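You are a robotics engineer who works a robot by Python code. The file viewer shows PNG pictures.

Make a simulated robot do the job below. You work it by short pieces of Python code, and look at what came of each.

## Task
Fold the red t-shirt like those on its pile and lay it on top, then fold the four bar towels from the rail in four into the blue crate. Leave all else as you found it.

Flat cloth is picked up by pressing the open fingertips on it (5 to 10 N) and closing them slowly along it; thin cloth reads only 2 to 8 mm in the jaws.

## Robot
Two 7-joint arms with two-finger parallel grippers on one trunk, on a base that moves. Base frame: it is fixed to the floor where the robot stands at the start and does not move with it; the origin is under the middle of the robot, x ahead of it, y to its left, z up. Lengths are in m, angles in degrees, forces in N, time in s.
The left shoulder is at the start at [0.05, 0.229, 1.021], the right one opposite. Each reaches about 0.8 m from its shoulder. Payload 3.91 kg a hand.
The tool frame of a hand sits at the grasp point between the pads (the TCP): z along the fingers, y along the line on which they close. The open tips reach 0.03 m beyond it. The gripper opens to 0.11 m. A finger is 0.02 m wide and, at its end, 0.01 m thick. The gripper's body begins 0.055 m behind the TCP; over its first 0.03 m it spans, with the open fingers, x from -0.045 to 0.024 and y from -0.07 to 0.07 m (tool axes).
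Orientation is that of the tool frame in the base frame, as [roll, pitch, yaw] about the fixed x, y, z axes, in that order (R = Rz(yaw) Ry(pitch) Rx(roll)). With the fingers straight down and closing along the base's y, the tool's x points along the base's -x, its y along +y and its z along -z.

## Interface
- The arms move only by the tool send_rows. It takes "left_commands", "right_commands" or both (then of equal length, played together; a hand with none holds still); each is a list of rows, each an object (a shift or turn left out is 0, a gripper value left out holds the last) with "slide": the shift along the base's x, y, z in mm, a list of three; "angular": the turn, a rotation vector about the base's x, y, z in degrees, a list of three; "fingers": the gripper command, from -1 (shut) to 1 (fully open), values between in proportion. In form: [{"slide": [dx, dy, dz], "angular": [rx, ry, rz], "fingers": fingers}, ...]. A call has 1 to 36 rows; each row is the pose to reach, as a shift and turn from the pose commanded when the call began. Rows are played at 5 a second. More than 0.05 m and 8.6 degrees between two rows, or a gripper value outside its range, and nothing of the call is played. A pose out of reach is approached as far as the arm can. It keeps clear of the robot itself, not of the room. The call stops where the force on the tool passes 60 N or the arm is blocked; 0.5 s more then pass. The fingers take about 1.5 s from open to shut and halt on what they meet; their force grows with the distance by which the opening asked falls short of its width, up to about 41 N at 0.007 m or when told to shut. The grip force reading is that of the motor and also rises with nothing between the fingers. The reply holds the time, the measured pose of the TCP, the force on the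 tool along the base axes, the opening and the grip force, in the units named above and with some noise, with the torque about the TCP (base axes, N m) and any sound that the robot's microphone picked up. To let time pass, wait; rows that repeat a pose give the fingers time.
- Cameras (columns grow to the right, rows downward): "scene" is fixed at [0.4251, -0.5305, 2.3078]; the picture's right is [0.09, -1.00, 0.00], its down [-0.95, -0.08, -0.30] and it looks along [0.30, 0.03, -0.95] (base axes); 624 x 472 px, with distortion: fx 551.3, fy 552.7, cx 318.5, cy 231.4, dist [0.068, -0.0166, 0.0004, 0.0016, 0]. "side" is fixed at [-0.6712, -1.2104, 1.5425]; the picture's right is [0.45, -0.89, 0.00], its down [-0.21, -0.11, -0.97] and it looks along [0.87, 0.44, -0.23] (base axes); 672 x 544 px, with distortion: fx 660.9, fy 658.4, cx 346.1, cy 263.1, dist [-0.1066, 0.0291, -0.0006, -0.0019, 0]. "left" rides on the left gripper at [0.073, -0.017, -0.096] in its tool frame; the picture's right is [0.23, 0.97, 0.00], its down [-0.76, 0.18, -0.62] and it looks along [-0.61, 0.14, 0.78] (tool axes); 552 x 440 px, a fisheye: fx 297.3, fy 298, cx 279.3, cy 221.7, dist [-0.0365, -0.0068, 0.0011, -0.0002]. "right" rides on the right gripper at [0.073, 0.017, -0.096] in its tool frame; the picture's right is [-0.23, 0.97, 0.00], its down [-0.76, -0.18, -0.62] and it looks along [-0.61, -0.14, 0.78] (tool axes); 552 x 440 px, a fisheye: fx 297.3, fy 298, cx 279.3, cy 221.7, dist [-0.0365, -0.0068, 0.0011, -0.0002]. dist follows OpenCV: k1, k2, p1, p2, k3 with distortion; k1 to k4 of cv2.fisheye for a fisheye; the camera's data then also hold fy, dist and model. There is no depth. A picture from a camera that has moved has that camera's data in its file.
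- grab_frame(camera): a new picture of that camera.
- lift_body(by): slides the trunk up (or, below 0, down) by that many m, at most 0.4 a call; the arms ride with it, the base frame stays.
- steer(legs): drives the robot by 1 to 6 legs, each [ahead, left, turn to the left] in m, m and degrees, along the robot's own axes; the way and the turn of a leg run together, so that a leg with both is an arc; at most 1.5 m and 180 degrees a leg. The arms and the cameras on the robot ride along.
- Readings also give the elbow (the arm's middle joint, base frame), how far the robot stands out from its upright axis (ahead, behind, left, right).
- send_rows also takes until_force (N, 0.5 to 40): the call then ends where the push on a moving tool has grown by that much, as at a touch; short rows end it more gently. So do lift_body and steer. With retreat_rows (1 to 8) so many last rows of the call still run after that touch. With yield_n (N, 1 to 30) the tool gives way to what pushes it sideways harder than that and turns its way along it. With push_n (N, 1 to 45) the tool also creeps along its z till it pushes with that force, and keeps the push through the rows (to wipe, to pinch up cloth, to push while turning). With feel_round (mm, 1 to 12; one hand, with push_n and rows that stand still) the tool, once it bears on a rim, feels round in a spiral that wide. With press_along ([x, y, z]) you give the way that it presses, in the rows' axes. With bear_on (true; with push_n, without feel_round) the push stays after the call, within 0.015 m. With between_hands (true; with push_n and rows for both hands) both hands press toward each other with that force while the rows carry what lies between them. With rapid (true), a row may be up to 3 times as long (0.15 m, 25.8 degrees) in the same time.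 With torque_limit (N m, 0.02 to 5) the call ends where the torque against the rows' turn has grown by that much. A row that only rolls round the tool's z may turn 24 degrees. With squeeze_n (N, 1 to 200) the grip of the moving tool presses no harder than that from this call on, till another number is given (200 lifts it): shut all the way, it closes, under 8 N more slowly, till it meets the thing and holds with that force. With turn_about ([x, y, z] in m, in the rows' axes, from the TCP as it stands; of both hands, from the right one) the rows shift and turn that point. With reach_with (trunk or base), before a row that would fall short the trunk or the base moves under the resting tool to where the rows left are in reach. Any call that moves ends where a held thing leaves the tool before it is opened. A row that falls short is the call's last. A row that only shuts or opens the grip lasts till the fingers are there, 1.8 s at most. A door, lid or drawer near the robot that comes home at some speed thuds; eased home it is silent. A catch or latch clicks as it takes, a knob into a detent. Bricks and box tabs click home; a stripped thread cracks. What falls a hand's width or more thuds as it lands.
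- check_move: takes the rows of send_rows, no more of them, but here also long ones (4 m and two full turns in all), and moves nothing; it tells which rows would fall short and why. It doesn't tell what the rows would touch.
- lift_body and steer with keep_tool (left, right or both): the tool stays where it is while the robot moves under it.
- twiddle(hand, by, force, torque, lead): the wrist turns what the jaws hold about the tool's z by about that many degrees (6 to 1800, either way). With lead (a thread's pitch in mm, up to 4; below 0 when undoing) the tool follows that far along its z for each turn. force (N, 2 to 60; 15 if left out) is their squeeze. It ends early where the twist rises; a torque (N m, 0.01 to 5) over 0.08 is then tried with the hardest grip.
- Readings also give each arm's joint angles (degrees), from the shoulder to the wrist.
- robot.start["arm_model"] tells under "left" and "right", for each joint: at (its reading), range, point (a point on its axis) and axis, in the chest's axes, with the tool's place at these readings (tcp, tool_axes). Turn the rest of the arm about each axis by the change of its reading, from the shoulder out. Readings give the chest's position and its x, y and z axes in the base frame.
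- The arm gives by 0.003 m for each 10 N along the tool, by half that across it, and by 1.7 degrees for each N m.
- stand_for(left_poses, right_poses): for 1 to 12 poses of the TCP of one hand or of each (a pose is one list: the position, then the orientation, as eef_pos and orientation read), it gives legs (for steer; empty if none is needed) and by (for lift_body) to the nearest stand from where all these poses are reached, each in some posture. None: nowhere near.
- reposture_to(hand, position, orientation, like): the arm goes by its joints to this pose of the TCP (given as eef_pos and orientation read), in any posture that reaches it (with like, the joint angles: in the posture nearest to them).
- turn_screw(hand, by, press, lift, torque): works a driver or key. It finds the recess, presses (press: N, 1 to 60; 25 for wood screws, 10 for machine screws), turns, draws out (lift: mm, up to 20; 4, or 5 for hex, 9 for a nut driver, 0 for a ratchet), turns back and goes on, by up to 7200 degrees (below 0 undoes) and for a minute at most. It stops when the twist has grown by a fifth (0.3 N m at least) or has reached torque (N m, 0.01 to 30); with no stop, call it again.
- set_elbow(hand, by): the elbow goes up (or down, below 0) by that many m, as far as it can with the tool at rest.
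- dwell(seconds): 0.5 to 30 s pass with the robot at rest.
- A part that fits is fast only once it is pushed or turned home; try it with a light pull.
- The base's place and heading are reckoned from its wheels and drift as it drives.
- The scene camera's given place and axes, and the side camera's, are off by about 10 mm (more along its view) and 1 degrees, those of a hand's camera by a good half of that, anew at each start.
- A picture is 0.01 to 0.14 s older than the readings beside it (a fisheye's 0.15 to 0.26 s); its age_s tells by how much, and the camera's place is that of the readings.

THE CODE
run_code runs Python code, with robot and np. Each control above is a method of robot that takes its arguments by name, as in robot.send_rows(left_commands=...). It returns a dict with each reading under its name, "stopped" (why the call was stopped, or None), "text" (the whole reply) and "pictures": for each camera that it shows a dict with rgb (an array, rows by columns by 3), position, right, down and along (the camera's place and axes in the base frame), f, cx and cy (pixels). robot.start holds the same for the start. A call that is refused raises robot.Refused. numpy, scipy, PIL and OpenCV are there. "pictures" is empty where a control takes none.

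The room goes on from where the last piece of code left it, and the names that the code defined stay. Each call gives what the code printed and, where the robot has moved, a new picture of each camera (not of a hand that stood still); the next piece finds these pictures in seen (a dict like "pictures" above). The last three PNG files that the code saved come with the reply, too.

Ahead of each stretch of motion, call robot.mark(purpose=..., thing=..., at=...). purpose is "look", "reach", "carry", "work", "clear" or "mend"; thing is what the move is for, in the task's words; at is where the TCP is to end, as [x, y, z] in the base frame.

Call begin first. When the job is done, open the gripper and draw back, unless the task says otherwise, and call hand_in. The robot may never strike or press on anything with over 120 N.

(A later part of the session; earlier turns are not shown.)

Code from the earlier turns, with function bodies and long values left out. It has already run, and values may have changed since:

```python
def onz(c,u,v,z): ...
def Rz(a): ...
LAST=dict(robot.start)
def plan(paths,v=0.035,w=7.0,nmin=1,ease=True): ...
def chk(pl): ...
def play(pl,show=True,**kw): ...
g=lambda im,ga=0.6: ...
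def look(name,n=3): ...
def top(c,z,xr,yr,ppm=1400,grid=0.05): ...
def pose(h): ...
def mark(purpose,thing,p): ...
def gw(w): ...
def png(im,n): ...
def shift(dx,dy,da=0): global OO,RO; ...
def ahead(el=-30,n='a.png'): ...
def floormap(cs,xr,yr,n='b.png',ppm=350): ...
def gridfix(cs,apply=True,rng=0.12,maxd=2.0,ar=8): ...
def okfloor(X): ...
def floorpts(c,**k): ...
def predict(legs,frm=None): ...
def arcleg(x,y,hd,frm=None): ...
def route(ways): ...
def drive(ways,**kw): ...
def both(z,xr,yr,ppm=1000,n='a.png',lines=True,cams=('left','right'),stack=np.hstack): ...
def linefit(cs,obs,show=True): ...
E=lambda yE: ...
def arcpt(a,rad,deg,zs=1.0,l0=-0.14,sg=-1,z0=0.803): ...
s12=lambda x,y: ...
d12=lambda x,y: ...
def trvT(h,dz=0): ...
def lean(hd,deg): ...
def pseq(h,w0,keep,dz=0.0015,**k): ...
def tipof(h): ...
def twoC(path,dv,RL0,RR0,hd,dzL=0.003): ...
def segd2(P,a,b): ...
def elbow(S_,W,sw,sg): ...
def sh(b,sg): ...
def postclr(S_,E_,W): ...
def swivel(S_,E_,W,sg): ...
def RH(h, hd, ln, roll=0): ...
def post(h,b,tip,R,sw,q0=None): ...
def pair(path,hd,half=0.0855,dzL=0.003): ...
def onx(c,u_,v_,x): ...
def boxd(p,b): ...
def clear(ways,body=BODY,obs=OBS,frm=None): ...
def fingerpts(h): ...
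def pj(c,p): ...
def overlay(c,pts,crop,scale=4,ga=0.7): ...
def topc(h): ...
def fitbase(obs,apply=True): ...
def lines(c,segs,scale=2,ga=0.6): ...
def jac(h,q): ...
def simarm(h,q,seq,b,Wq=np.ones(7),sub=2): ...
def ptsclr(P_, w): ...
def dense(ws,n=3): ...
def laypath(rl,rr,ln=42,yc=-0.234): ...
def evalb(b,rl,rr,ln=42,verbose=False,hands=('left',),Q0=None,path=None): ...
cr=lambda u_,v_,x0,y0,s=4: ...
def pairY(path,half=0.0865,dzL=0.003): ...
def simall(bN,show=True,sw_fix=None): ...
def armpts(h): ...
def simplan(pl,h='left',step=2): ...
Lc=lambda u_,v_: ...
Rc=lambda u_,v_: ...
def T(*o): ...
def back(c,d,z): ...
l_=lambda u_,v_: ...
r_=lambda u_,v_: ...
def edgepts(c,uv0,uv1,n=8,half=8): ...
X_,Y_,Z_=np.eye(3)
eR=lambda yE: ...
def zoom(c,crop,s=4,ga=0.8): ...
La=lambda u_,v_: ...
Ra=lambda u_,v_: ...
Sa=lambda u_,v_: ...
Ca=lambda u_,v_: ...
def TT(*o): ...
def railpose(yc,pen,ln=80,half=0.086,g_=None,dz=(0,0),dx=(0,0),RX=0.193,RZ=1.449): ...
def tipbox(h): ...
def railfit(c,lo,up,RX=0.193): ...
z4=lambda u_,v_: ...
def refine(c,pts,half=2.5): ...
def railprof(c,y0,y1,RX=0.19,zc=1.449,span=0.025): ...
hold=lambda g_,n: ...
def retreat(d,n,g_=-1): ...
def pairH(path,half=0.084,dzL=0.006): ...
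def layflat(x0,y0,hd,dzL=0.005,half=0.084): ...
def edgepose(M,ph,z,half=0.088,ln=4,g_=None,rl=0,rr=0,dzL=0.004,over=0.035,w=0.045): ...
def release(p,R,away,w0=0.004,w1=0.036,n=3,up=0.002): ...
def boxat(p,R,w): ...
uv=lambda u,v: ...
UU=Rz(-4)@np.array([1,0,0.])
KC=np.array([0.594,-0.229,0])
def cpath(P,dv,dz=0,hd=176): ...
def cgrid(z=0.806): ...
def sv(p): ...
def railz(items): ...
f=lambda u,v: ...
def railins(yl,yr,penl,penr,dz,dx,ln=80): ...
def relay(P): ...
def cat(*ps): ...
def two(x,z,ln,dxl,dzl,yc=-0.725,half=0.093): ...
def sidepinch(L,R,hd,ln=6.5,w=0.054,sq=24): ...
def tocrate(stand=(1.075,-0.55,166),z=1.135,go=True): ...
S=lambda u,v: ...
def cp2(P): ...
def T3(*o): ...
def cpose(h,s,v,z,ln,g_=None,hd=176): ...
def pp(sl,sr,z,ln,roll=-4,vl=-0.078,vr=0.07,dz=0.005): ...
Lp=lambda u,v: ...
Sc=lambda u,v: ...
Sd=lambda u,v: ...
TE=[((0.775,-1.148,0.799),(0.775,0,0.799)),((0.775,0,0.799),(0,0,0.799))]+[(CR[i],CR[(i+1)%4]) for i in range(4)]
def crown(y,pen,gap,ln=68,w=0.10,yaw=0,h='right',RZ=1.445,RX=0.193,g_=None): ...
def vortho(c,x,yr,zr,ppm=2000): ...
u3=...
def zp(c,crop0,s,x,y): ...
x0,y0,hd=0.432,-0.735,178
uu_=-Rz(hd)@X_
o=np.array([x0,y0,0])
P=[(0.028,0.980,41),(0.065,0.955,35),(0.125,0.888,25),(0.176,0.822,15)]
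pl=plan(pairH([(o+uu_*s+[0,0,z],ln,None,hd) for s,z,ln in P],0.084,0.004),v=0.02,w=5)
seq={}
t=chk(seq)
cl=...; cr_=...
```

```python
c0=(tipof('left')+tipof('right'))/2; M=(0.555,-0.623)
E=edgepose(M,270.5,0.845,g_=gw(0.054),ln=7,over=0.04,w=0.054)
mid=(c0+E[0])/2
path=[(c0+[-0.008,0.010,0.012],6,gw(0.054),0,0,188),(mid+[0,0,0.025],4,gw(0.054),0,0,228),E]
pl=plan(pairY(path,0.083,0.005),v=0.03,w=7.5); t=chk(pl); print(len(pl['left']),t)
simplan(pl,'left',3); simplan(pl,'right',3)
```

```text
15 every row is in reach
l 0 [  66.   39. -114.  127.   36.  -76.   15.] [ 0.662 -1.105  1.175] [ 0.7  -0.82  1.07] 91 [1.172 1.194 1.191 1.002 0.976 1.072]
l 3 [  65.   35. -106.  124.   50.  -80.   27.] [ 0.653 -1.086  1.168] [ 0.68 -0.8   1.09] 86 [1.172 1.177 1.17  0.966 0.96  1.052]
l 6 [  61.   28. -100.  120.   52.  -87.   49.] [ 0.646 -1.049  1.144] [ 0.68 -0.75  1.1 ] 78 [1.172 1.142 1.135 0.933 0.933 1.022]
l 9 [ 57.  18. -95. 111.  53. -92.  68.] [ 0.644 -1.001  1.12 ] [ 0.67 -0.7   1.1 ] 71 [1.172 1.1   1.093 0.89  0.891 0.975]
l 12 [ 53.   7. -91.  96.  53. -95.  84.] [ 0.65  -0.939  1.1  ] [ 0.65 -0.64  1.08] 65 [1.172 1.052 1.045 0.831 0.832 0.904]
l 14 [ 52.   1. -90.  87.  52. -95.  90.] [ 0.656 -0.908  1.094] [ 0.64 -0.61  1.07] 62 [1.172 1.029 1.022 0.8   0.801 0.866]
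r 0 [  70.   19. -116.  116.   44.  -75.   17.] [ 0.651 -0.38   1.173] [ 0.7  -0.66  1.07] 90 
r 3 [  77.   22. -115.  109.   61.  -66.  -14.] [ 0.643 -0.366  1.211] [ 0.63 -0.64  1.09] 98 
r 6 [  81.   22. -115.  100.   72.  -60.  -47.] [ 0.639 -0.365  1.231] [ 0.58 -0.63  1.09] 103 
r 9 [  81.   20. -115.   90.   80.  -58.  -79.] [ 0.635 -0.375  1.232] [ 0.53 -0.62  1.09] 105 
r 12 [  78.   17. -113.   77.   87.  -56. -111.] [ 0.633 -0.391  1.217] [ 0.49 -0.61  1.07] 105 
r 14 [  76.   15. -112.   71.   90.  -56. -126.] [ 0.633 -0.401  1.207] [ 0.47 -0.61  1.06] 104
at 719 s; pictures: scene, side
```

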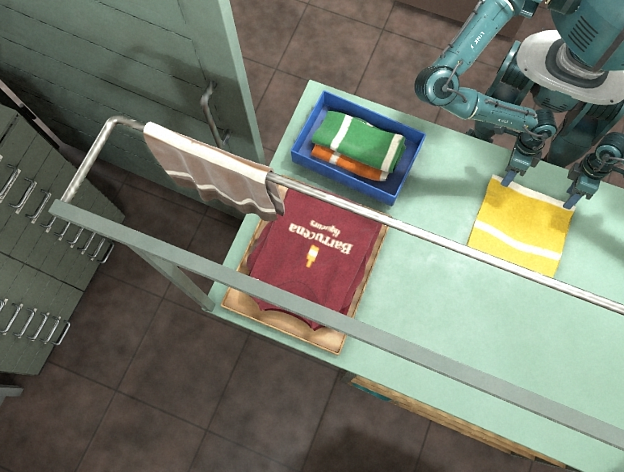

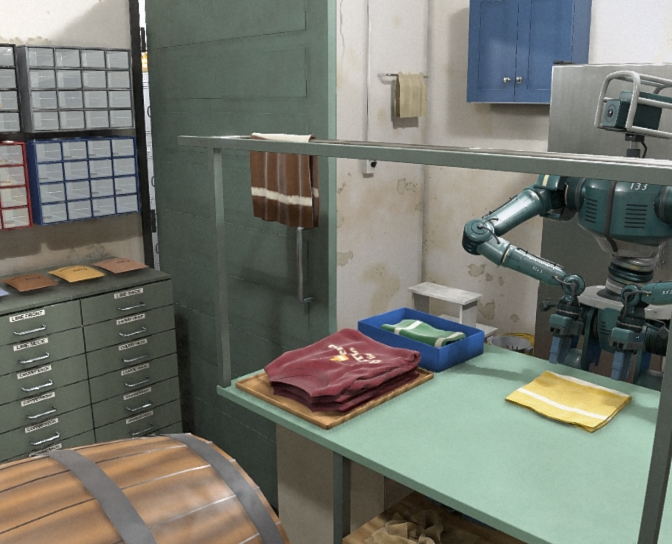

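```python
mark('reach','yellow bar towel',[0.555,-0.635,0.835])
r=play(pl)
cl=look('left');cr_=look('right'); cs=look('scene')
png(np.hstack([g(cl['rgb'],1),g(cr_['rgb'],1)]),'a.png')
png(np.hstack([top(c_,0.806,(0.40,0.72),(-0.56,-0.74),2400,0.02) for c_ in (cl,cr_)]),'c.png')
print(tipof('left'),tipof('right'))
```

```text
t=722.4 stop=None
 l T[ 0.6385 -0.6309  0.8797] rpyT[173.    0.    0.6] F[ 0.2 -0.1 -0.4] w=0.0540 gf=0.1 elbT[ 0.65 -0.91  1.09] q[52, 1, -90, 86, 52, -94, 90]
 r T[ 0.4726 -0.6331  0.8746] rpyT[-173.     0.1 -179.2] F[ 0.4  0.9 -0.3] w=0.0540 gf=0.0 elbT[ 0.63 -0.4   1.21] q[76, 15, -111, 71, 89, -57, -126]
 baseT [  0.961  -0.71  176.926   1.286] out [0.6, 0.3, 0.3, 0.37]
 left joints allow a turn about the tool's z of: [270.0, -100.0] | right joints allow a turn about the tool's z of: [300.0, -40.0] | stops so far: 2
[ 0.6385 -0.6345  0.8499] [ 0.4727 -0.6368  0.8448]
at 722 s; pictures: scene, right, left, side, a.png, c.png
```

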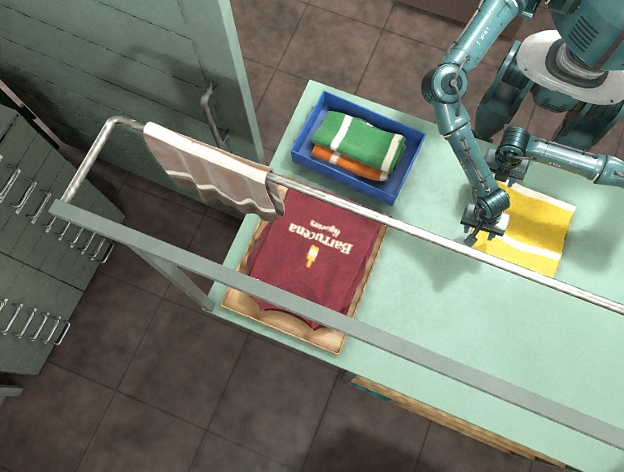

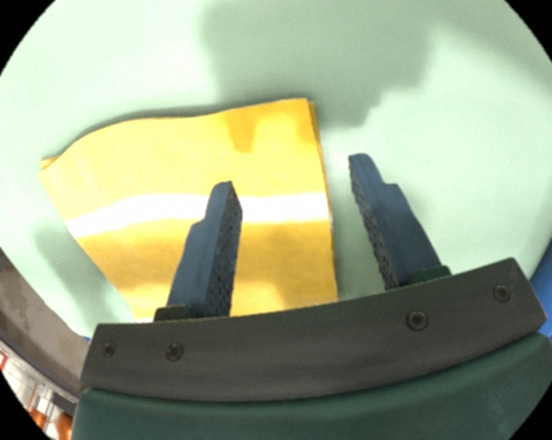

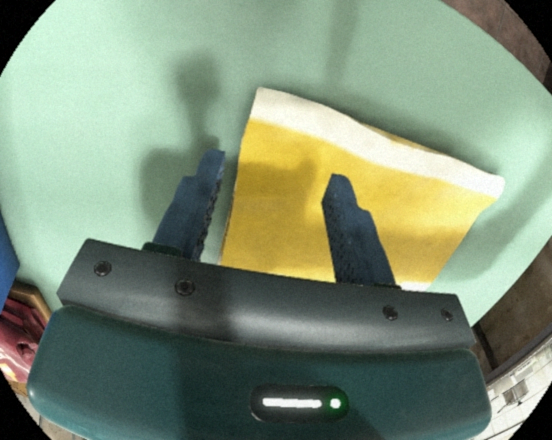

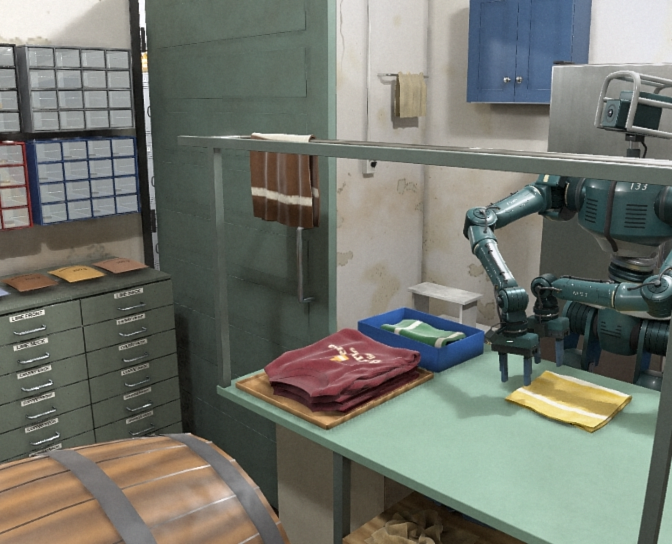

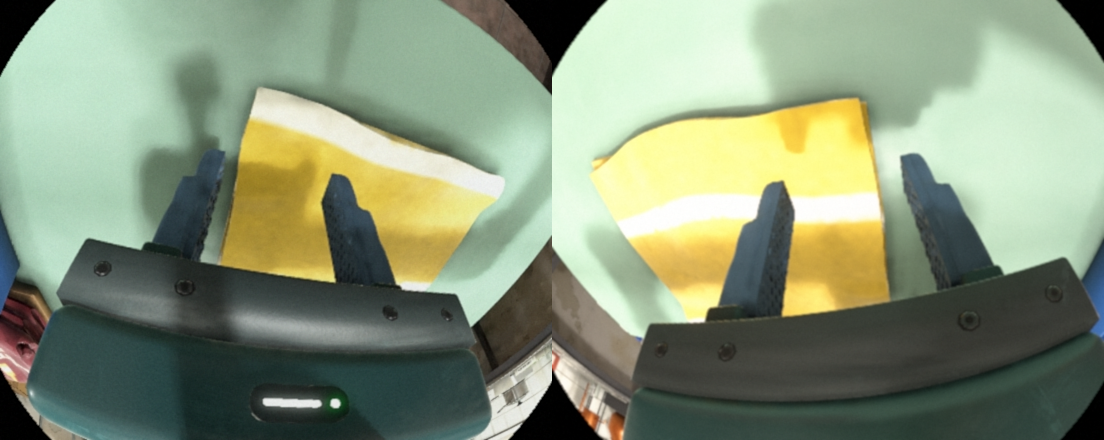

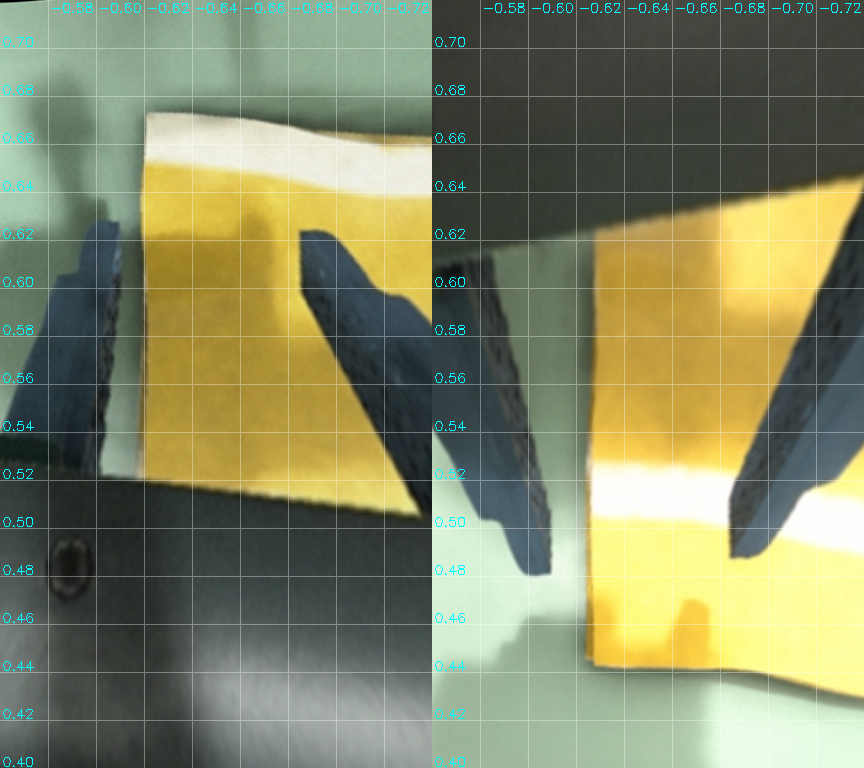

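```python
sidepinch((0.636,-0.635),(0.478,-0.6405),272)
cl=look('left');cr_=look('right'); png(np.hstack([g(cl['rgb'],1),g(cr_['rgb'],1)]),'a.png')
if not LAST['stopped'] and min(LAST['left_gripper_width'],LAST['right_gripper_width'])>0.0056:
    mark('carry','yellow bar towel',KC+UU*0.06+[0,0,1.15])
    paths={}
    for h in ('left','right'):
        p,R=pose(h); paths[h]=[(p+[0,-0.004,0.03],R,None),(p+[0,-0.018,0.085],R,None)]
    r=play(plan(paths,v=0.018))
    cl=look('left');cr_=look('right'); png(np.hstack([g(cl['rgb'],1),g(cr_['rgb'],1)]),'b.png')
    sd=look('side',4); png(zoom(sd,(480,320,660,450),6),'c.png')
```

```text
t=727.2 stop=None
 l T[ 0.6365 -0.6553  0.839 ] rpyT[173.6   0.3   1.7] F[-0.8  2.3  7.3] w=0.0093 gf=24.0 elbT[ 0.67 -0.93  1.08] q[49, 5, -92, 85, 49, -89, 89]
 r T[ 0.4789 -0.6638  0.836 ] rpyT[-173.    -0.3 -178.3] F[2.5 0.1 7.7] w=0.0054 gf=25.9 elbT[ 0.63 -0.44  1.18] q[71, 9, -112, 63, 88, -54, -127]
 baseT [  0.962  -0.71  176.926   1.285] out [0.59, 0.3, 0.3, 0.33]
 left joints allow a turn about the tool's z of: [270.0, -110.0] | right joints allow a turn about the tool's z of: [300.0, -40.0] | stops so far: 2
[ 0.6365 -0.6587  0.8092] [ 0.4788 -0.6675  0.8062]
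at 727 s; pictures: scene, right, left, side, a.png
```

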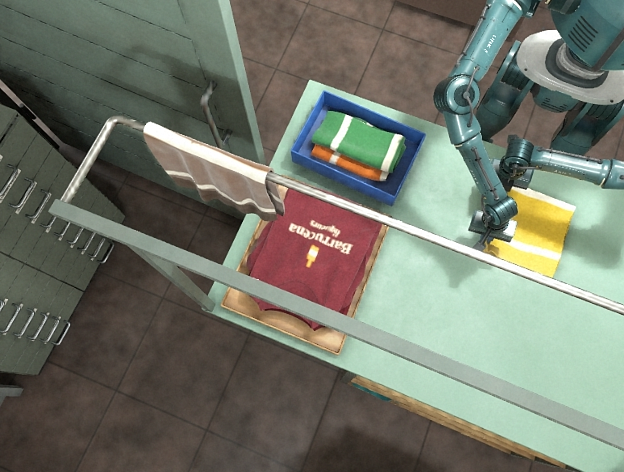

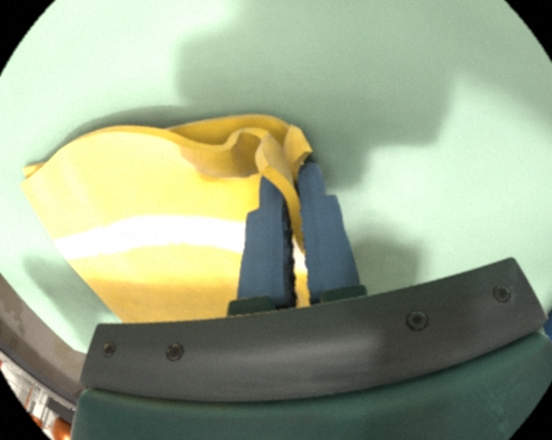

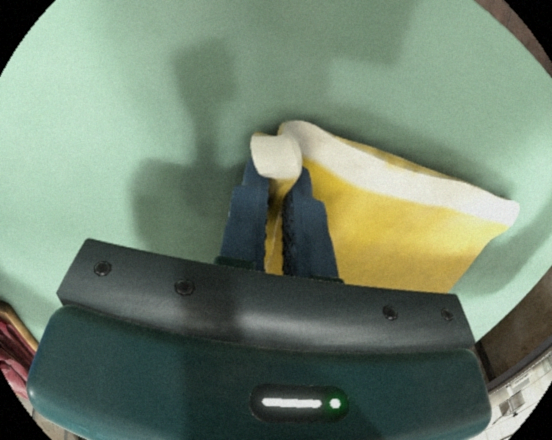

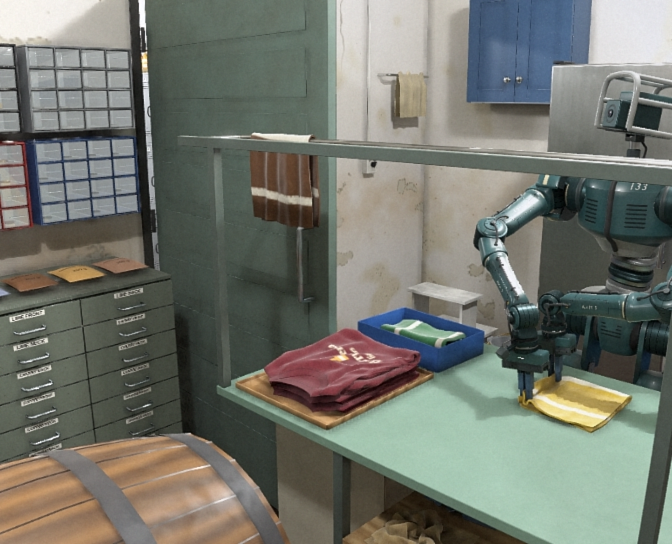

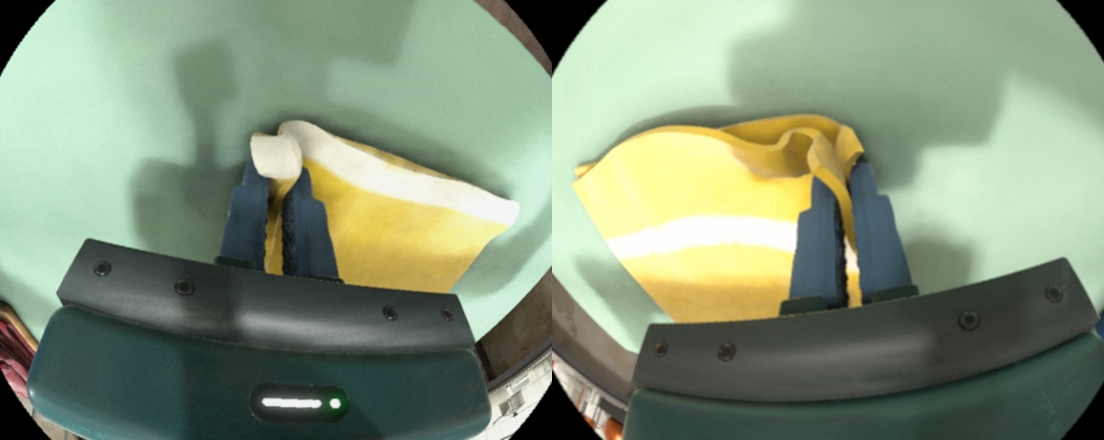

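```python
cl=look('left',5);cr_=look('right',5); sd=look('side',5)
png(np.hstack([zoom(cl,(215,100,345,290),5,1.2),zoom(cr_,(215,100,345,290),5,1.6)]),'d.png')
png(zoom(sd,(495,360,585,420),12,1.2),'e.png')
```

```text
at 727 s; pictures: d.png, e.png
```

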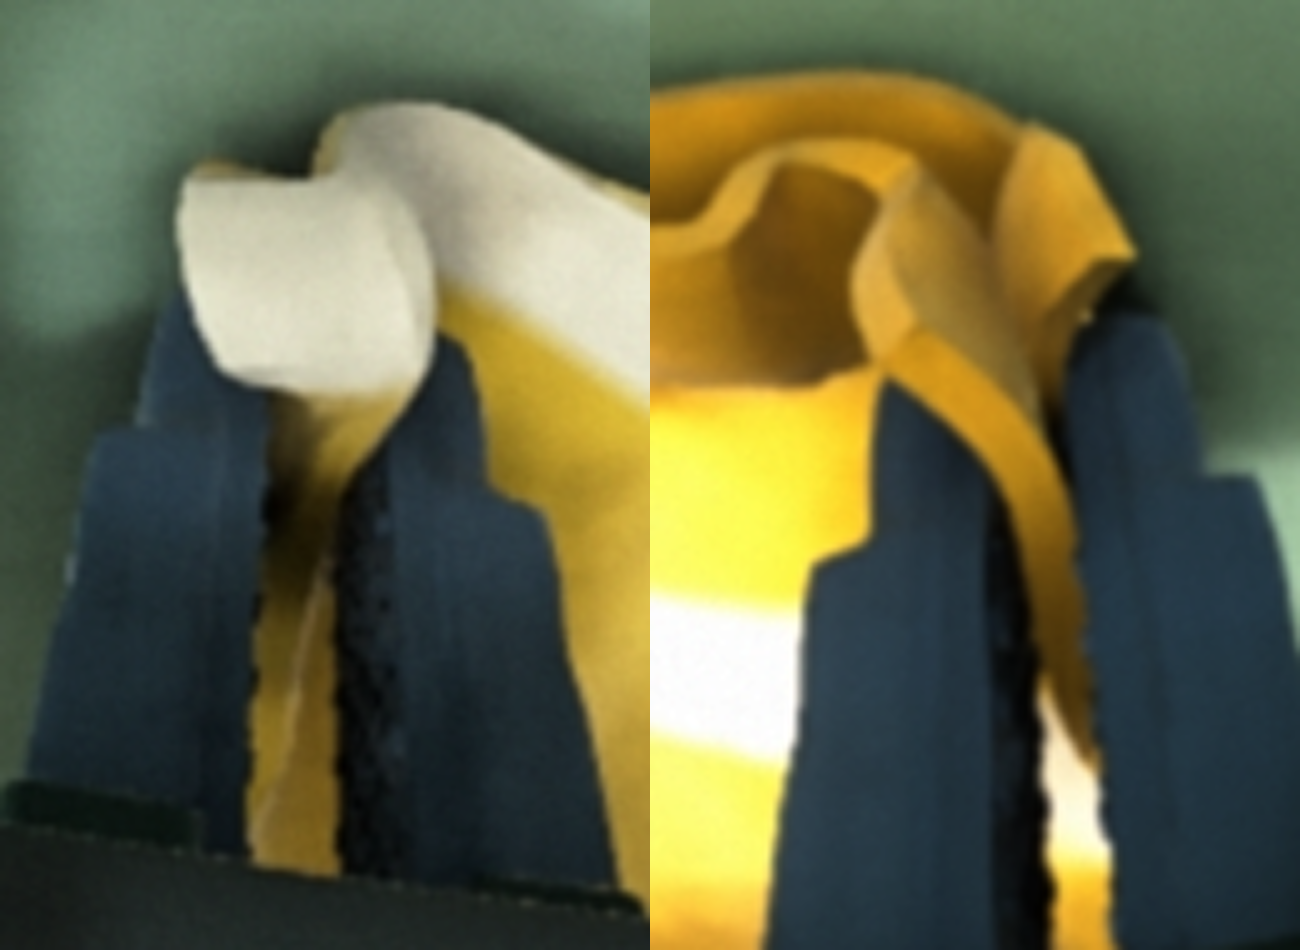

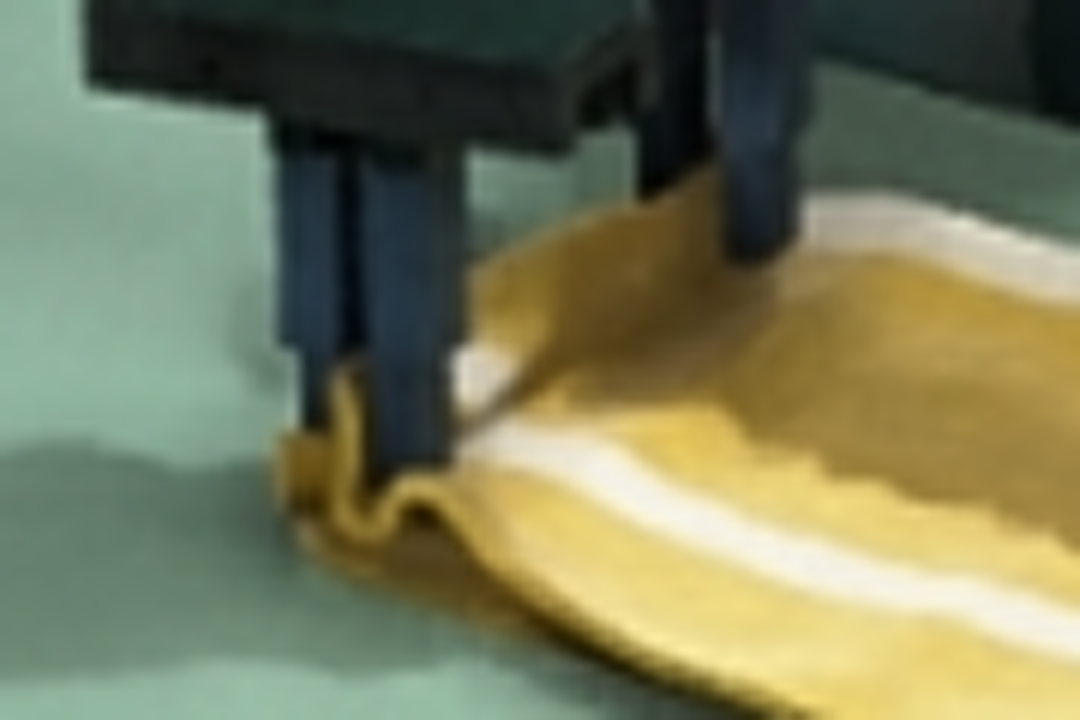

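```python
print('F corner',TT(zp(cr_,(215,100),5,1125-650,258),zp(sd,(495,360),12,283,437)))
print('N corner',TT(zp(cr_,(215,100),5,900-650,345),zp(sd,(495,360),12,345,368)))
for x in (0.468,):
    print('F edge at finger side',onx(*zp(cr_,(215,100),5,1055-650,400),x).round(4),onx(*zp(cr_,(215,100),5,1068-650,335),0.46).round(4),'N edge',onx(*zp(cr_,(215,100),5,1040-650,530),x).round(4))
print(cr_['position'],tipof('right'))
png(lines(cr_,tipbox('right'),4,1.5)[400:1200,800:1400],'d.png')
```

```text
F corner (array([ 0.452, -0.653,  0.821]), array([0.0046, 0.0046]))
N corner (array([ 0.447, -0.667,  0.843]), array([0.003, 0.003]))
F edge at finger side [ 0.468  -0.6639  0.8203] [ 0.46   -0.6612  0.8242] N edge [ 0.468  -0.6637  0.8381]
[ 0.4063 -0.6459  0.9233] [ 0.4788 -0.6675  0.8062]
at 727 s; pictures: d.png
```

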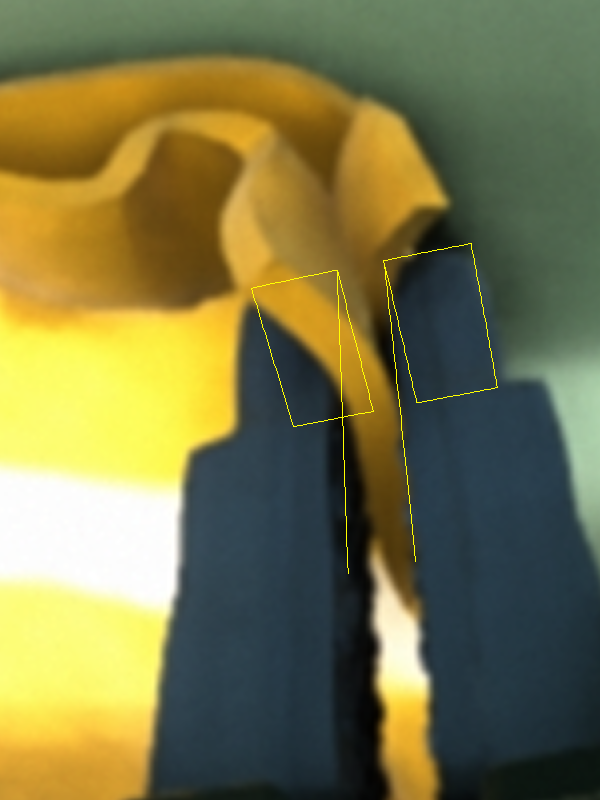

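```python
mark('carry','yellow bar towel',KC+UU*0.06+[0,0,1.15])
paths={}
for h in ('left','right'):
    p,R=pose(h); dx=0.002 if h=='right' else 0; paths[h]=[(p+[dx,-0.004,0.03],R,None),(p+[dx,-0.018,0.085],R,None)]
r=play(plan(paths,v=0.018))
cl=look('left');cr_=look('right'); sd=look('side',4)
png(np.hstack([zoom(cl,(180,60,400,290),3,1.2),zoom(cr_,(140,60,360,290),3,1.5)]),'d.png')
png(zoom(sd,(480,320,660,450),6),'c.png')
```

```text
t=729.0 stop=None
 l T[ 0.6363 -0.6753  0.9207] rpyT[173.5   0.3   2. ] F[-0.1  0.2 -0.8] w=0.0075 gf=28.2 elbT[ 0.65 -0.95  1.1 ] q[53, 10, -86, 100, 54, -100, 93]
 r T[ 0.4808 -0.6802  0.918 ] rpyT[-173.4   -0.3 -178.3] F[ 0.   1.1 -0.8] w=0.0054 gf=25.7 elbT[ 0.62 -0.42  1.23] q[80, 11, -110, 75, 90, -61, -120]
 baseT [  0.961  -0.71  176.92    1.285] out [0.58, 0.3, 0.31, 0.34]
 left joints allow a turn about the tool's z of: [270.0, -90.0] | right joints allow a turn about the tool's z of: [290.0, -50.0] | stops so far: 2
at 729 s; pictures: scene, right, left, side, d.png, c.png
```

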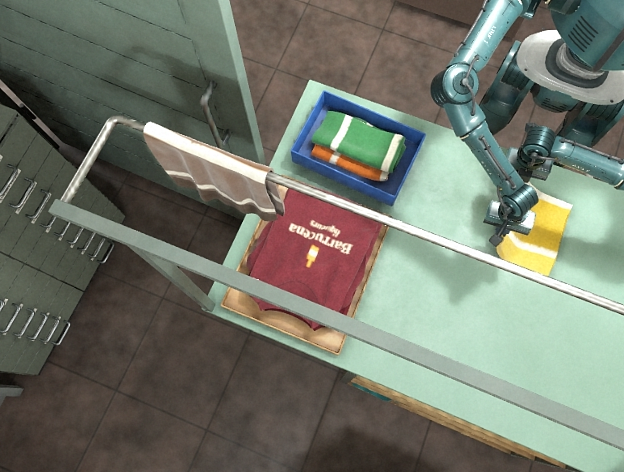

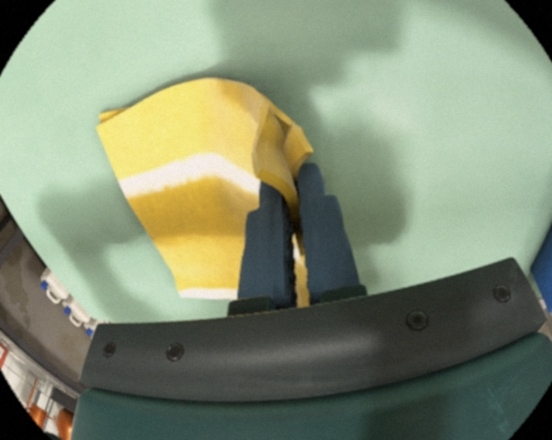

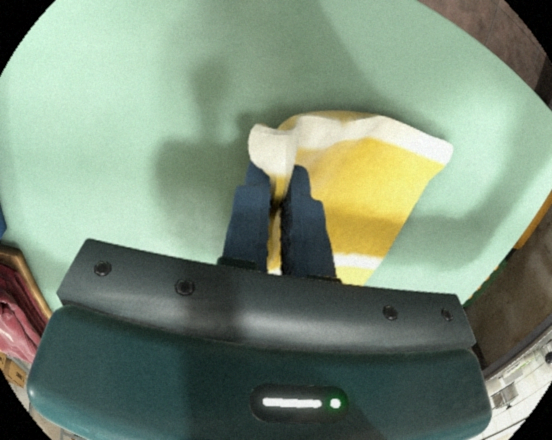

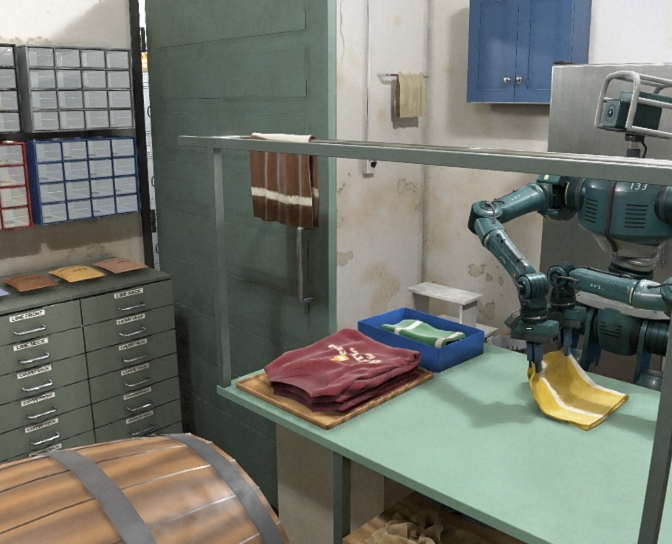

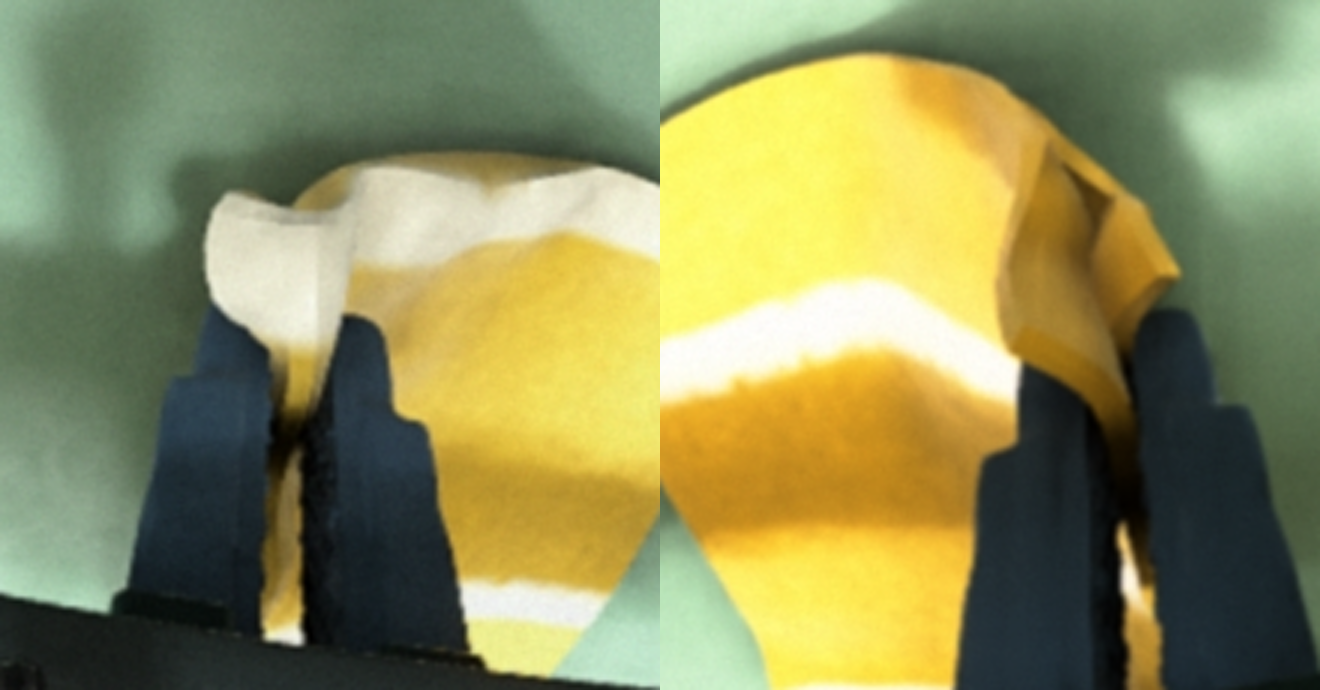

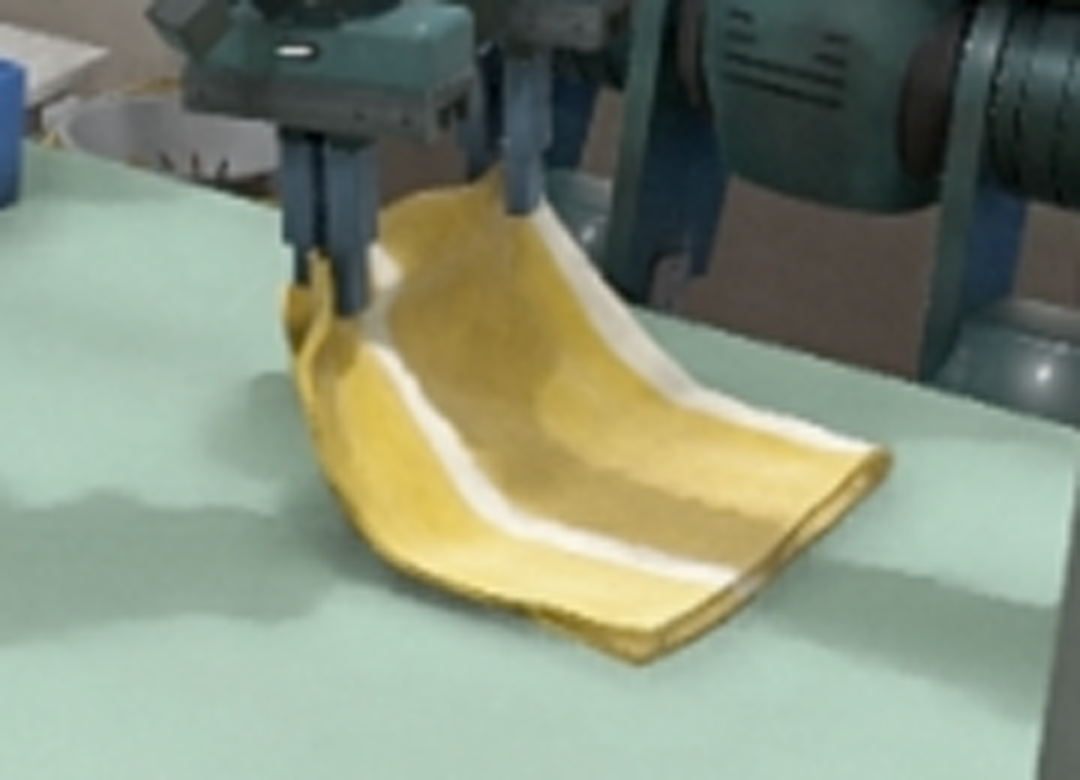

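```python
half=tocrate()
cl=look('left');cr_=look('right'); sd=look('side',4)
png(np.hstack([g(cl['rgb'],1),g(cr_['rgb'],1)]),'d.png')
```

```text
[ 0.5585 -0.6812  0.8895] 0.07779751480976357 [ 0.4969 -0.4777  1.135 ] 186.92011928118666 16 every row is in reach
(1.075, -0.55, 166) [ -0.09  -0.18 -10.92] {'legF': (0.14, 0), 'ped': (0.019, 0), 'handle': (0.073, 0)}
None 0.0075 0.0051
t=732.9 stop=None
 l T[ 0.5087 -0.5547  1.1685] rpyT[175.1  -0.1 -83.1] F[ 0.4 -0.1 -0.5] w=0.0075 gf=27.3 elbT[ 0.61 -0.84  1.32] q[96, -11, -84, 63, 88, -97, -6]
 r T[ 0.4903 -0.4004  1.1641] rpyT[-175.2    0.3   97.2] F[ 0.4  0.5 -0.6] w=0.0051 gf=24.7 elbT[ 0.75 -0.23  1.35] q[112, 55, -107, 98, 100, -85, -59]
 baseT [  0.961  -0.71  176.92    1.285] out [0.54, 0.3, 0.3, 0.54]
 left joints allow a turn about the tool's z of: [160.0, -180.0] | right joints allow a turn about the tool's z of: [230.0, -110.0] | stops so far: 2
at 734 s; pictures: scene, right, left, side, d.png
```

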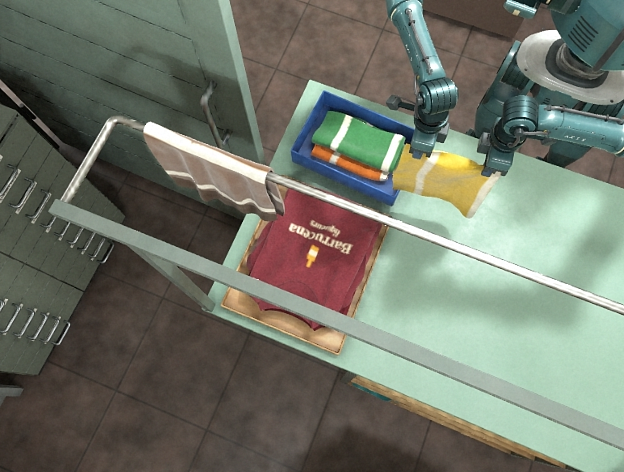

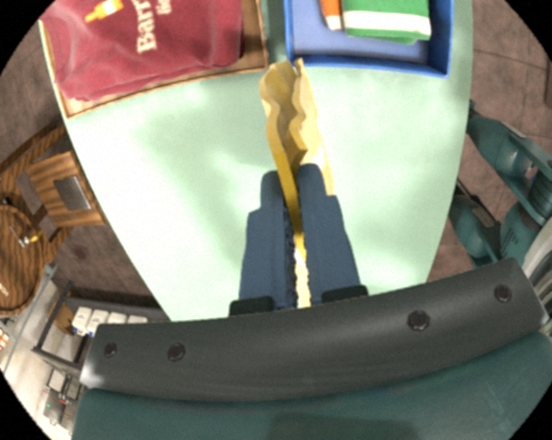

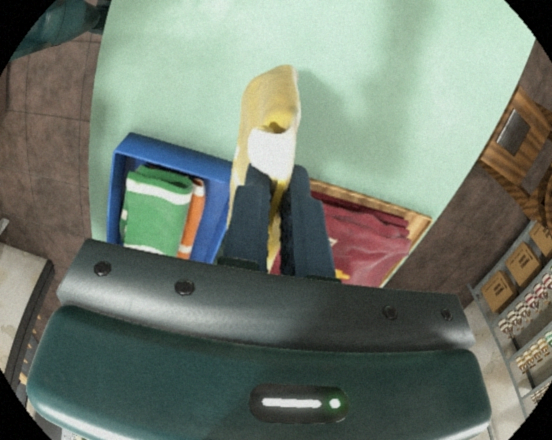

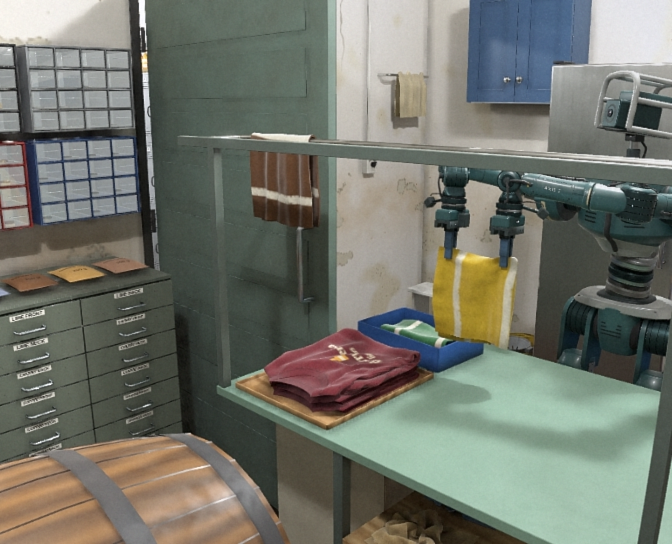

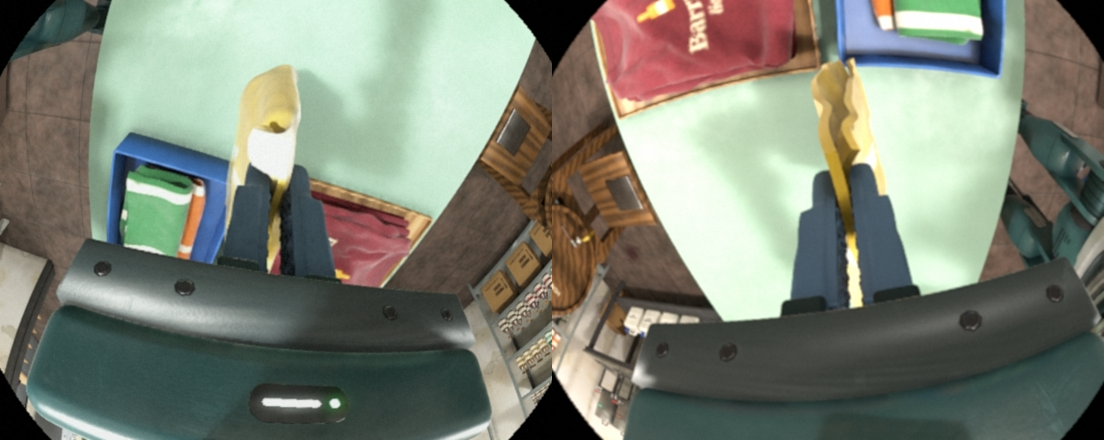

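```python
r=drive([(1.075,-0.552,166)])
cl=look('left');cr_=look('right'); sd=look('side',4); cs=look('scene')
png(np.hstack([lines(cl,TE,1.6,0.9),lines(cr_,TE,1.6,0.9)]),'a.png')
png(zoom(sd,(350,220,510,380),6),'b.png')
print(sv(tipof('left')),sv(tipof('right')))
```

```text
[[-0.09, -0.174, -10.92]]
odo vs commanded [-0.004  0.     0.498]
t=736.8 stop=None
 l T[ 0.6667 -0.3102  1.1682] rpyT[175.1  -0.1 -94.5] F[ 0.5  0.  -0.8] w=0.0072 gf=27.0 elbT[ 0.7  -0.61  1.32] q[96, -11, -84, 63, 88, -97, -5]
 r T[ 0.6784 -0.1554  1.1644] rpyT[-175.2    0.3   85.4] F[ 0.4  1.  -0.9] w=0.0051 gf=24.6 elbT[ 0.97 -0.04  1.35] q[112, 55, -107, 98, 100, -85, -58]
 baseT [  1.079  -0.552 165.502   1.285] out [0.54, 0.3, 0.3, 0.54]
 stops so far: 2
[ 0.0757 -0.076   1.1383] [0.0765 0.0792 1.1345]
at 739 s; pictures: scene, right, left, side, a.png, b.png
```

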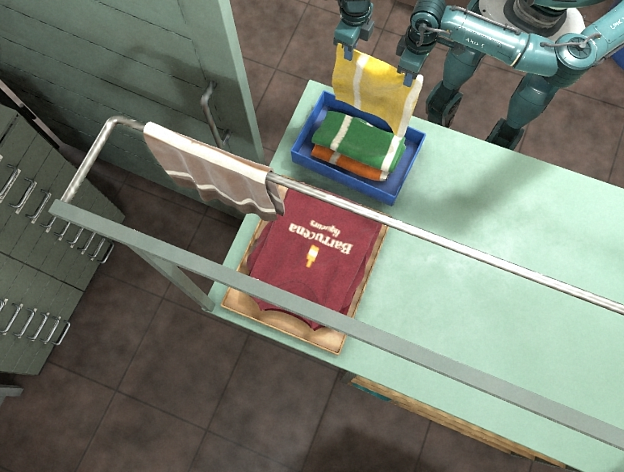

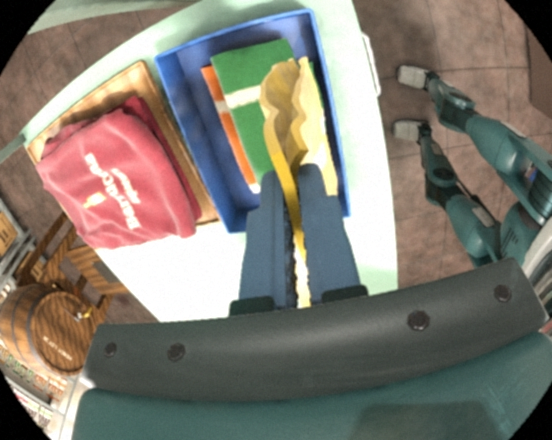

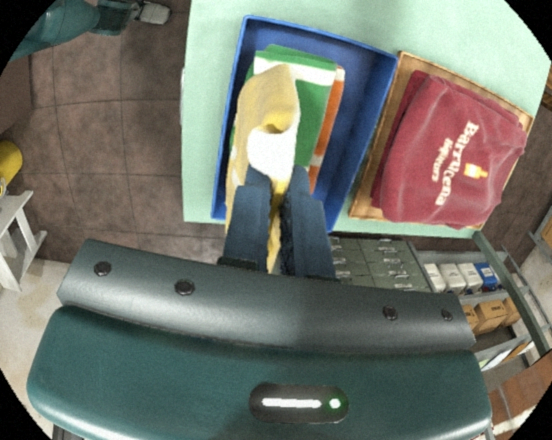

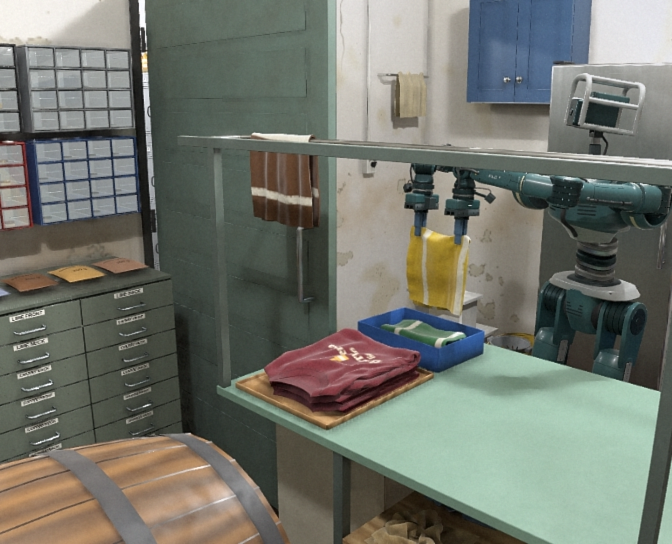

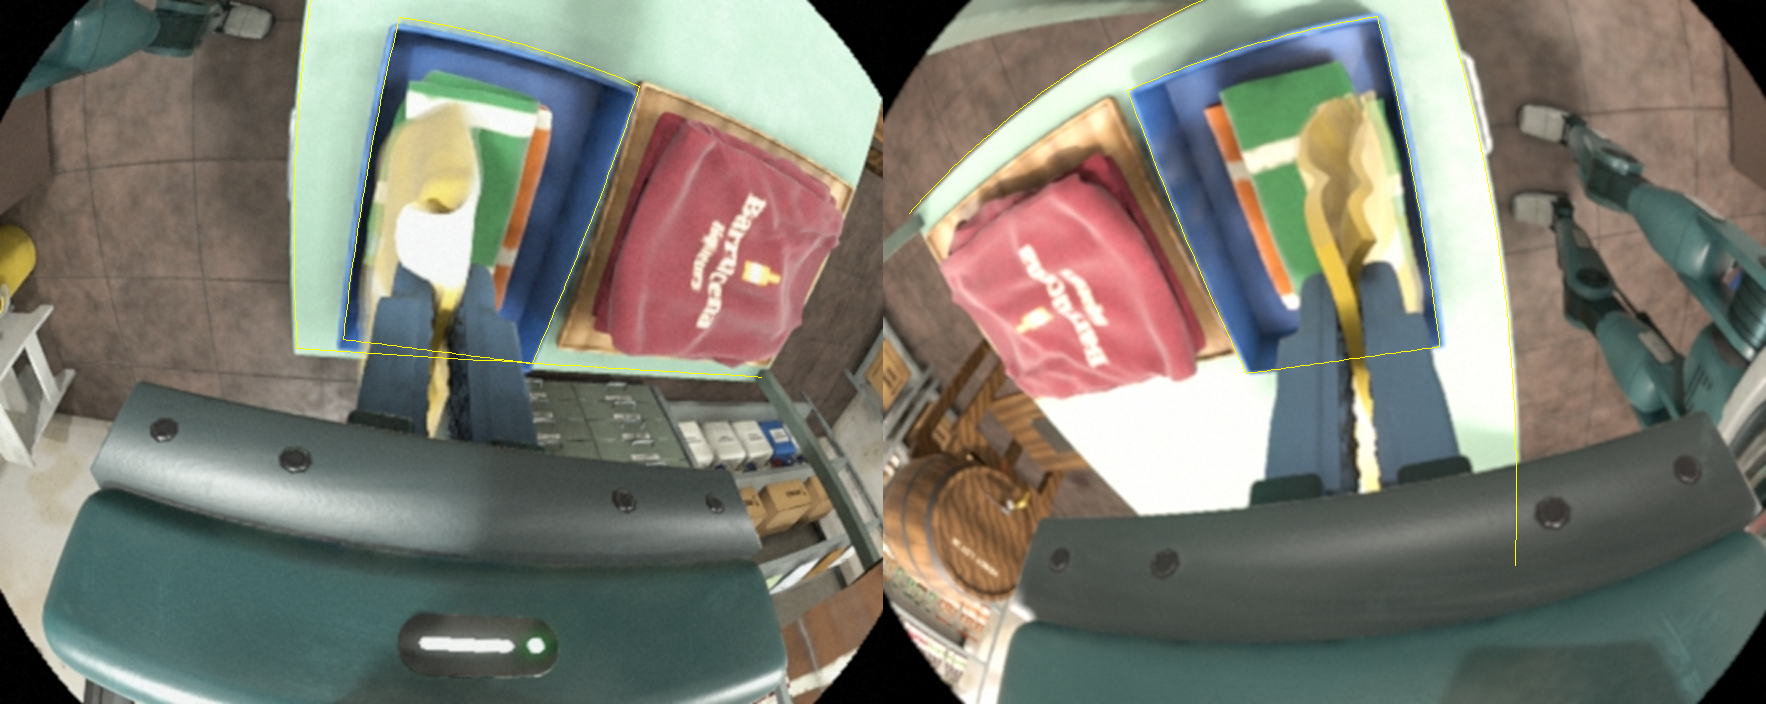

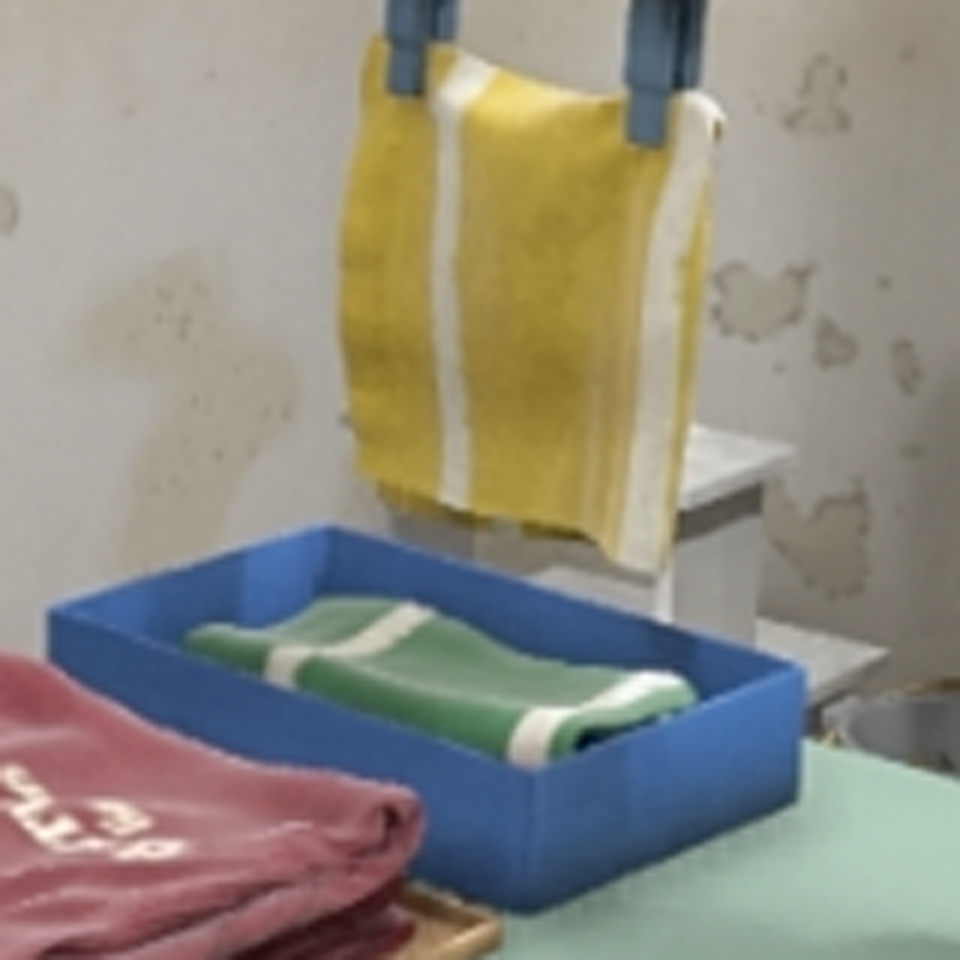

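```python
shift(-0.002,-0.004,0)
cl=look('left',4);cr_=look('right',4)
png(np.hstack([zoom(cl,(215,30,355,170),6,1.2),zoom(cr_,(195,25,335,165),6,1.5)]),'d.png')
png(zoom(cs,(300,35,440,195),6,1.2),'e.png')
```

```text
at 739 s; pictures: d.png, e.png
```

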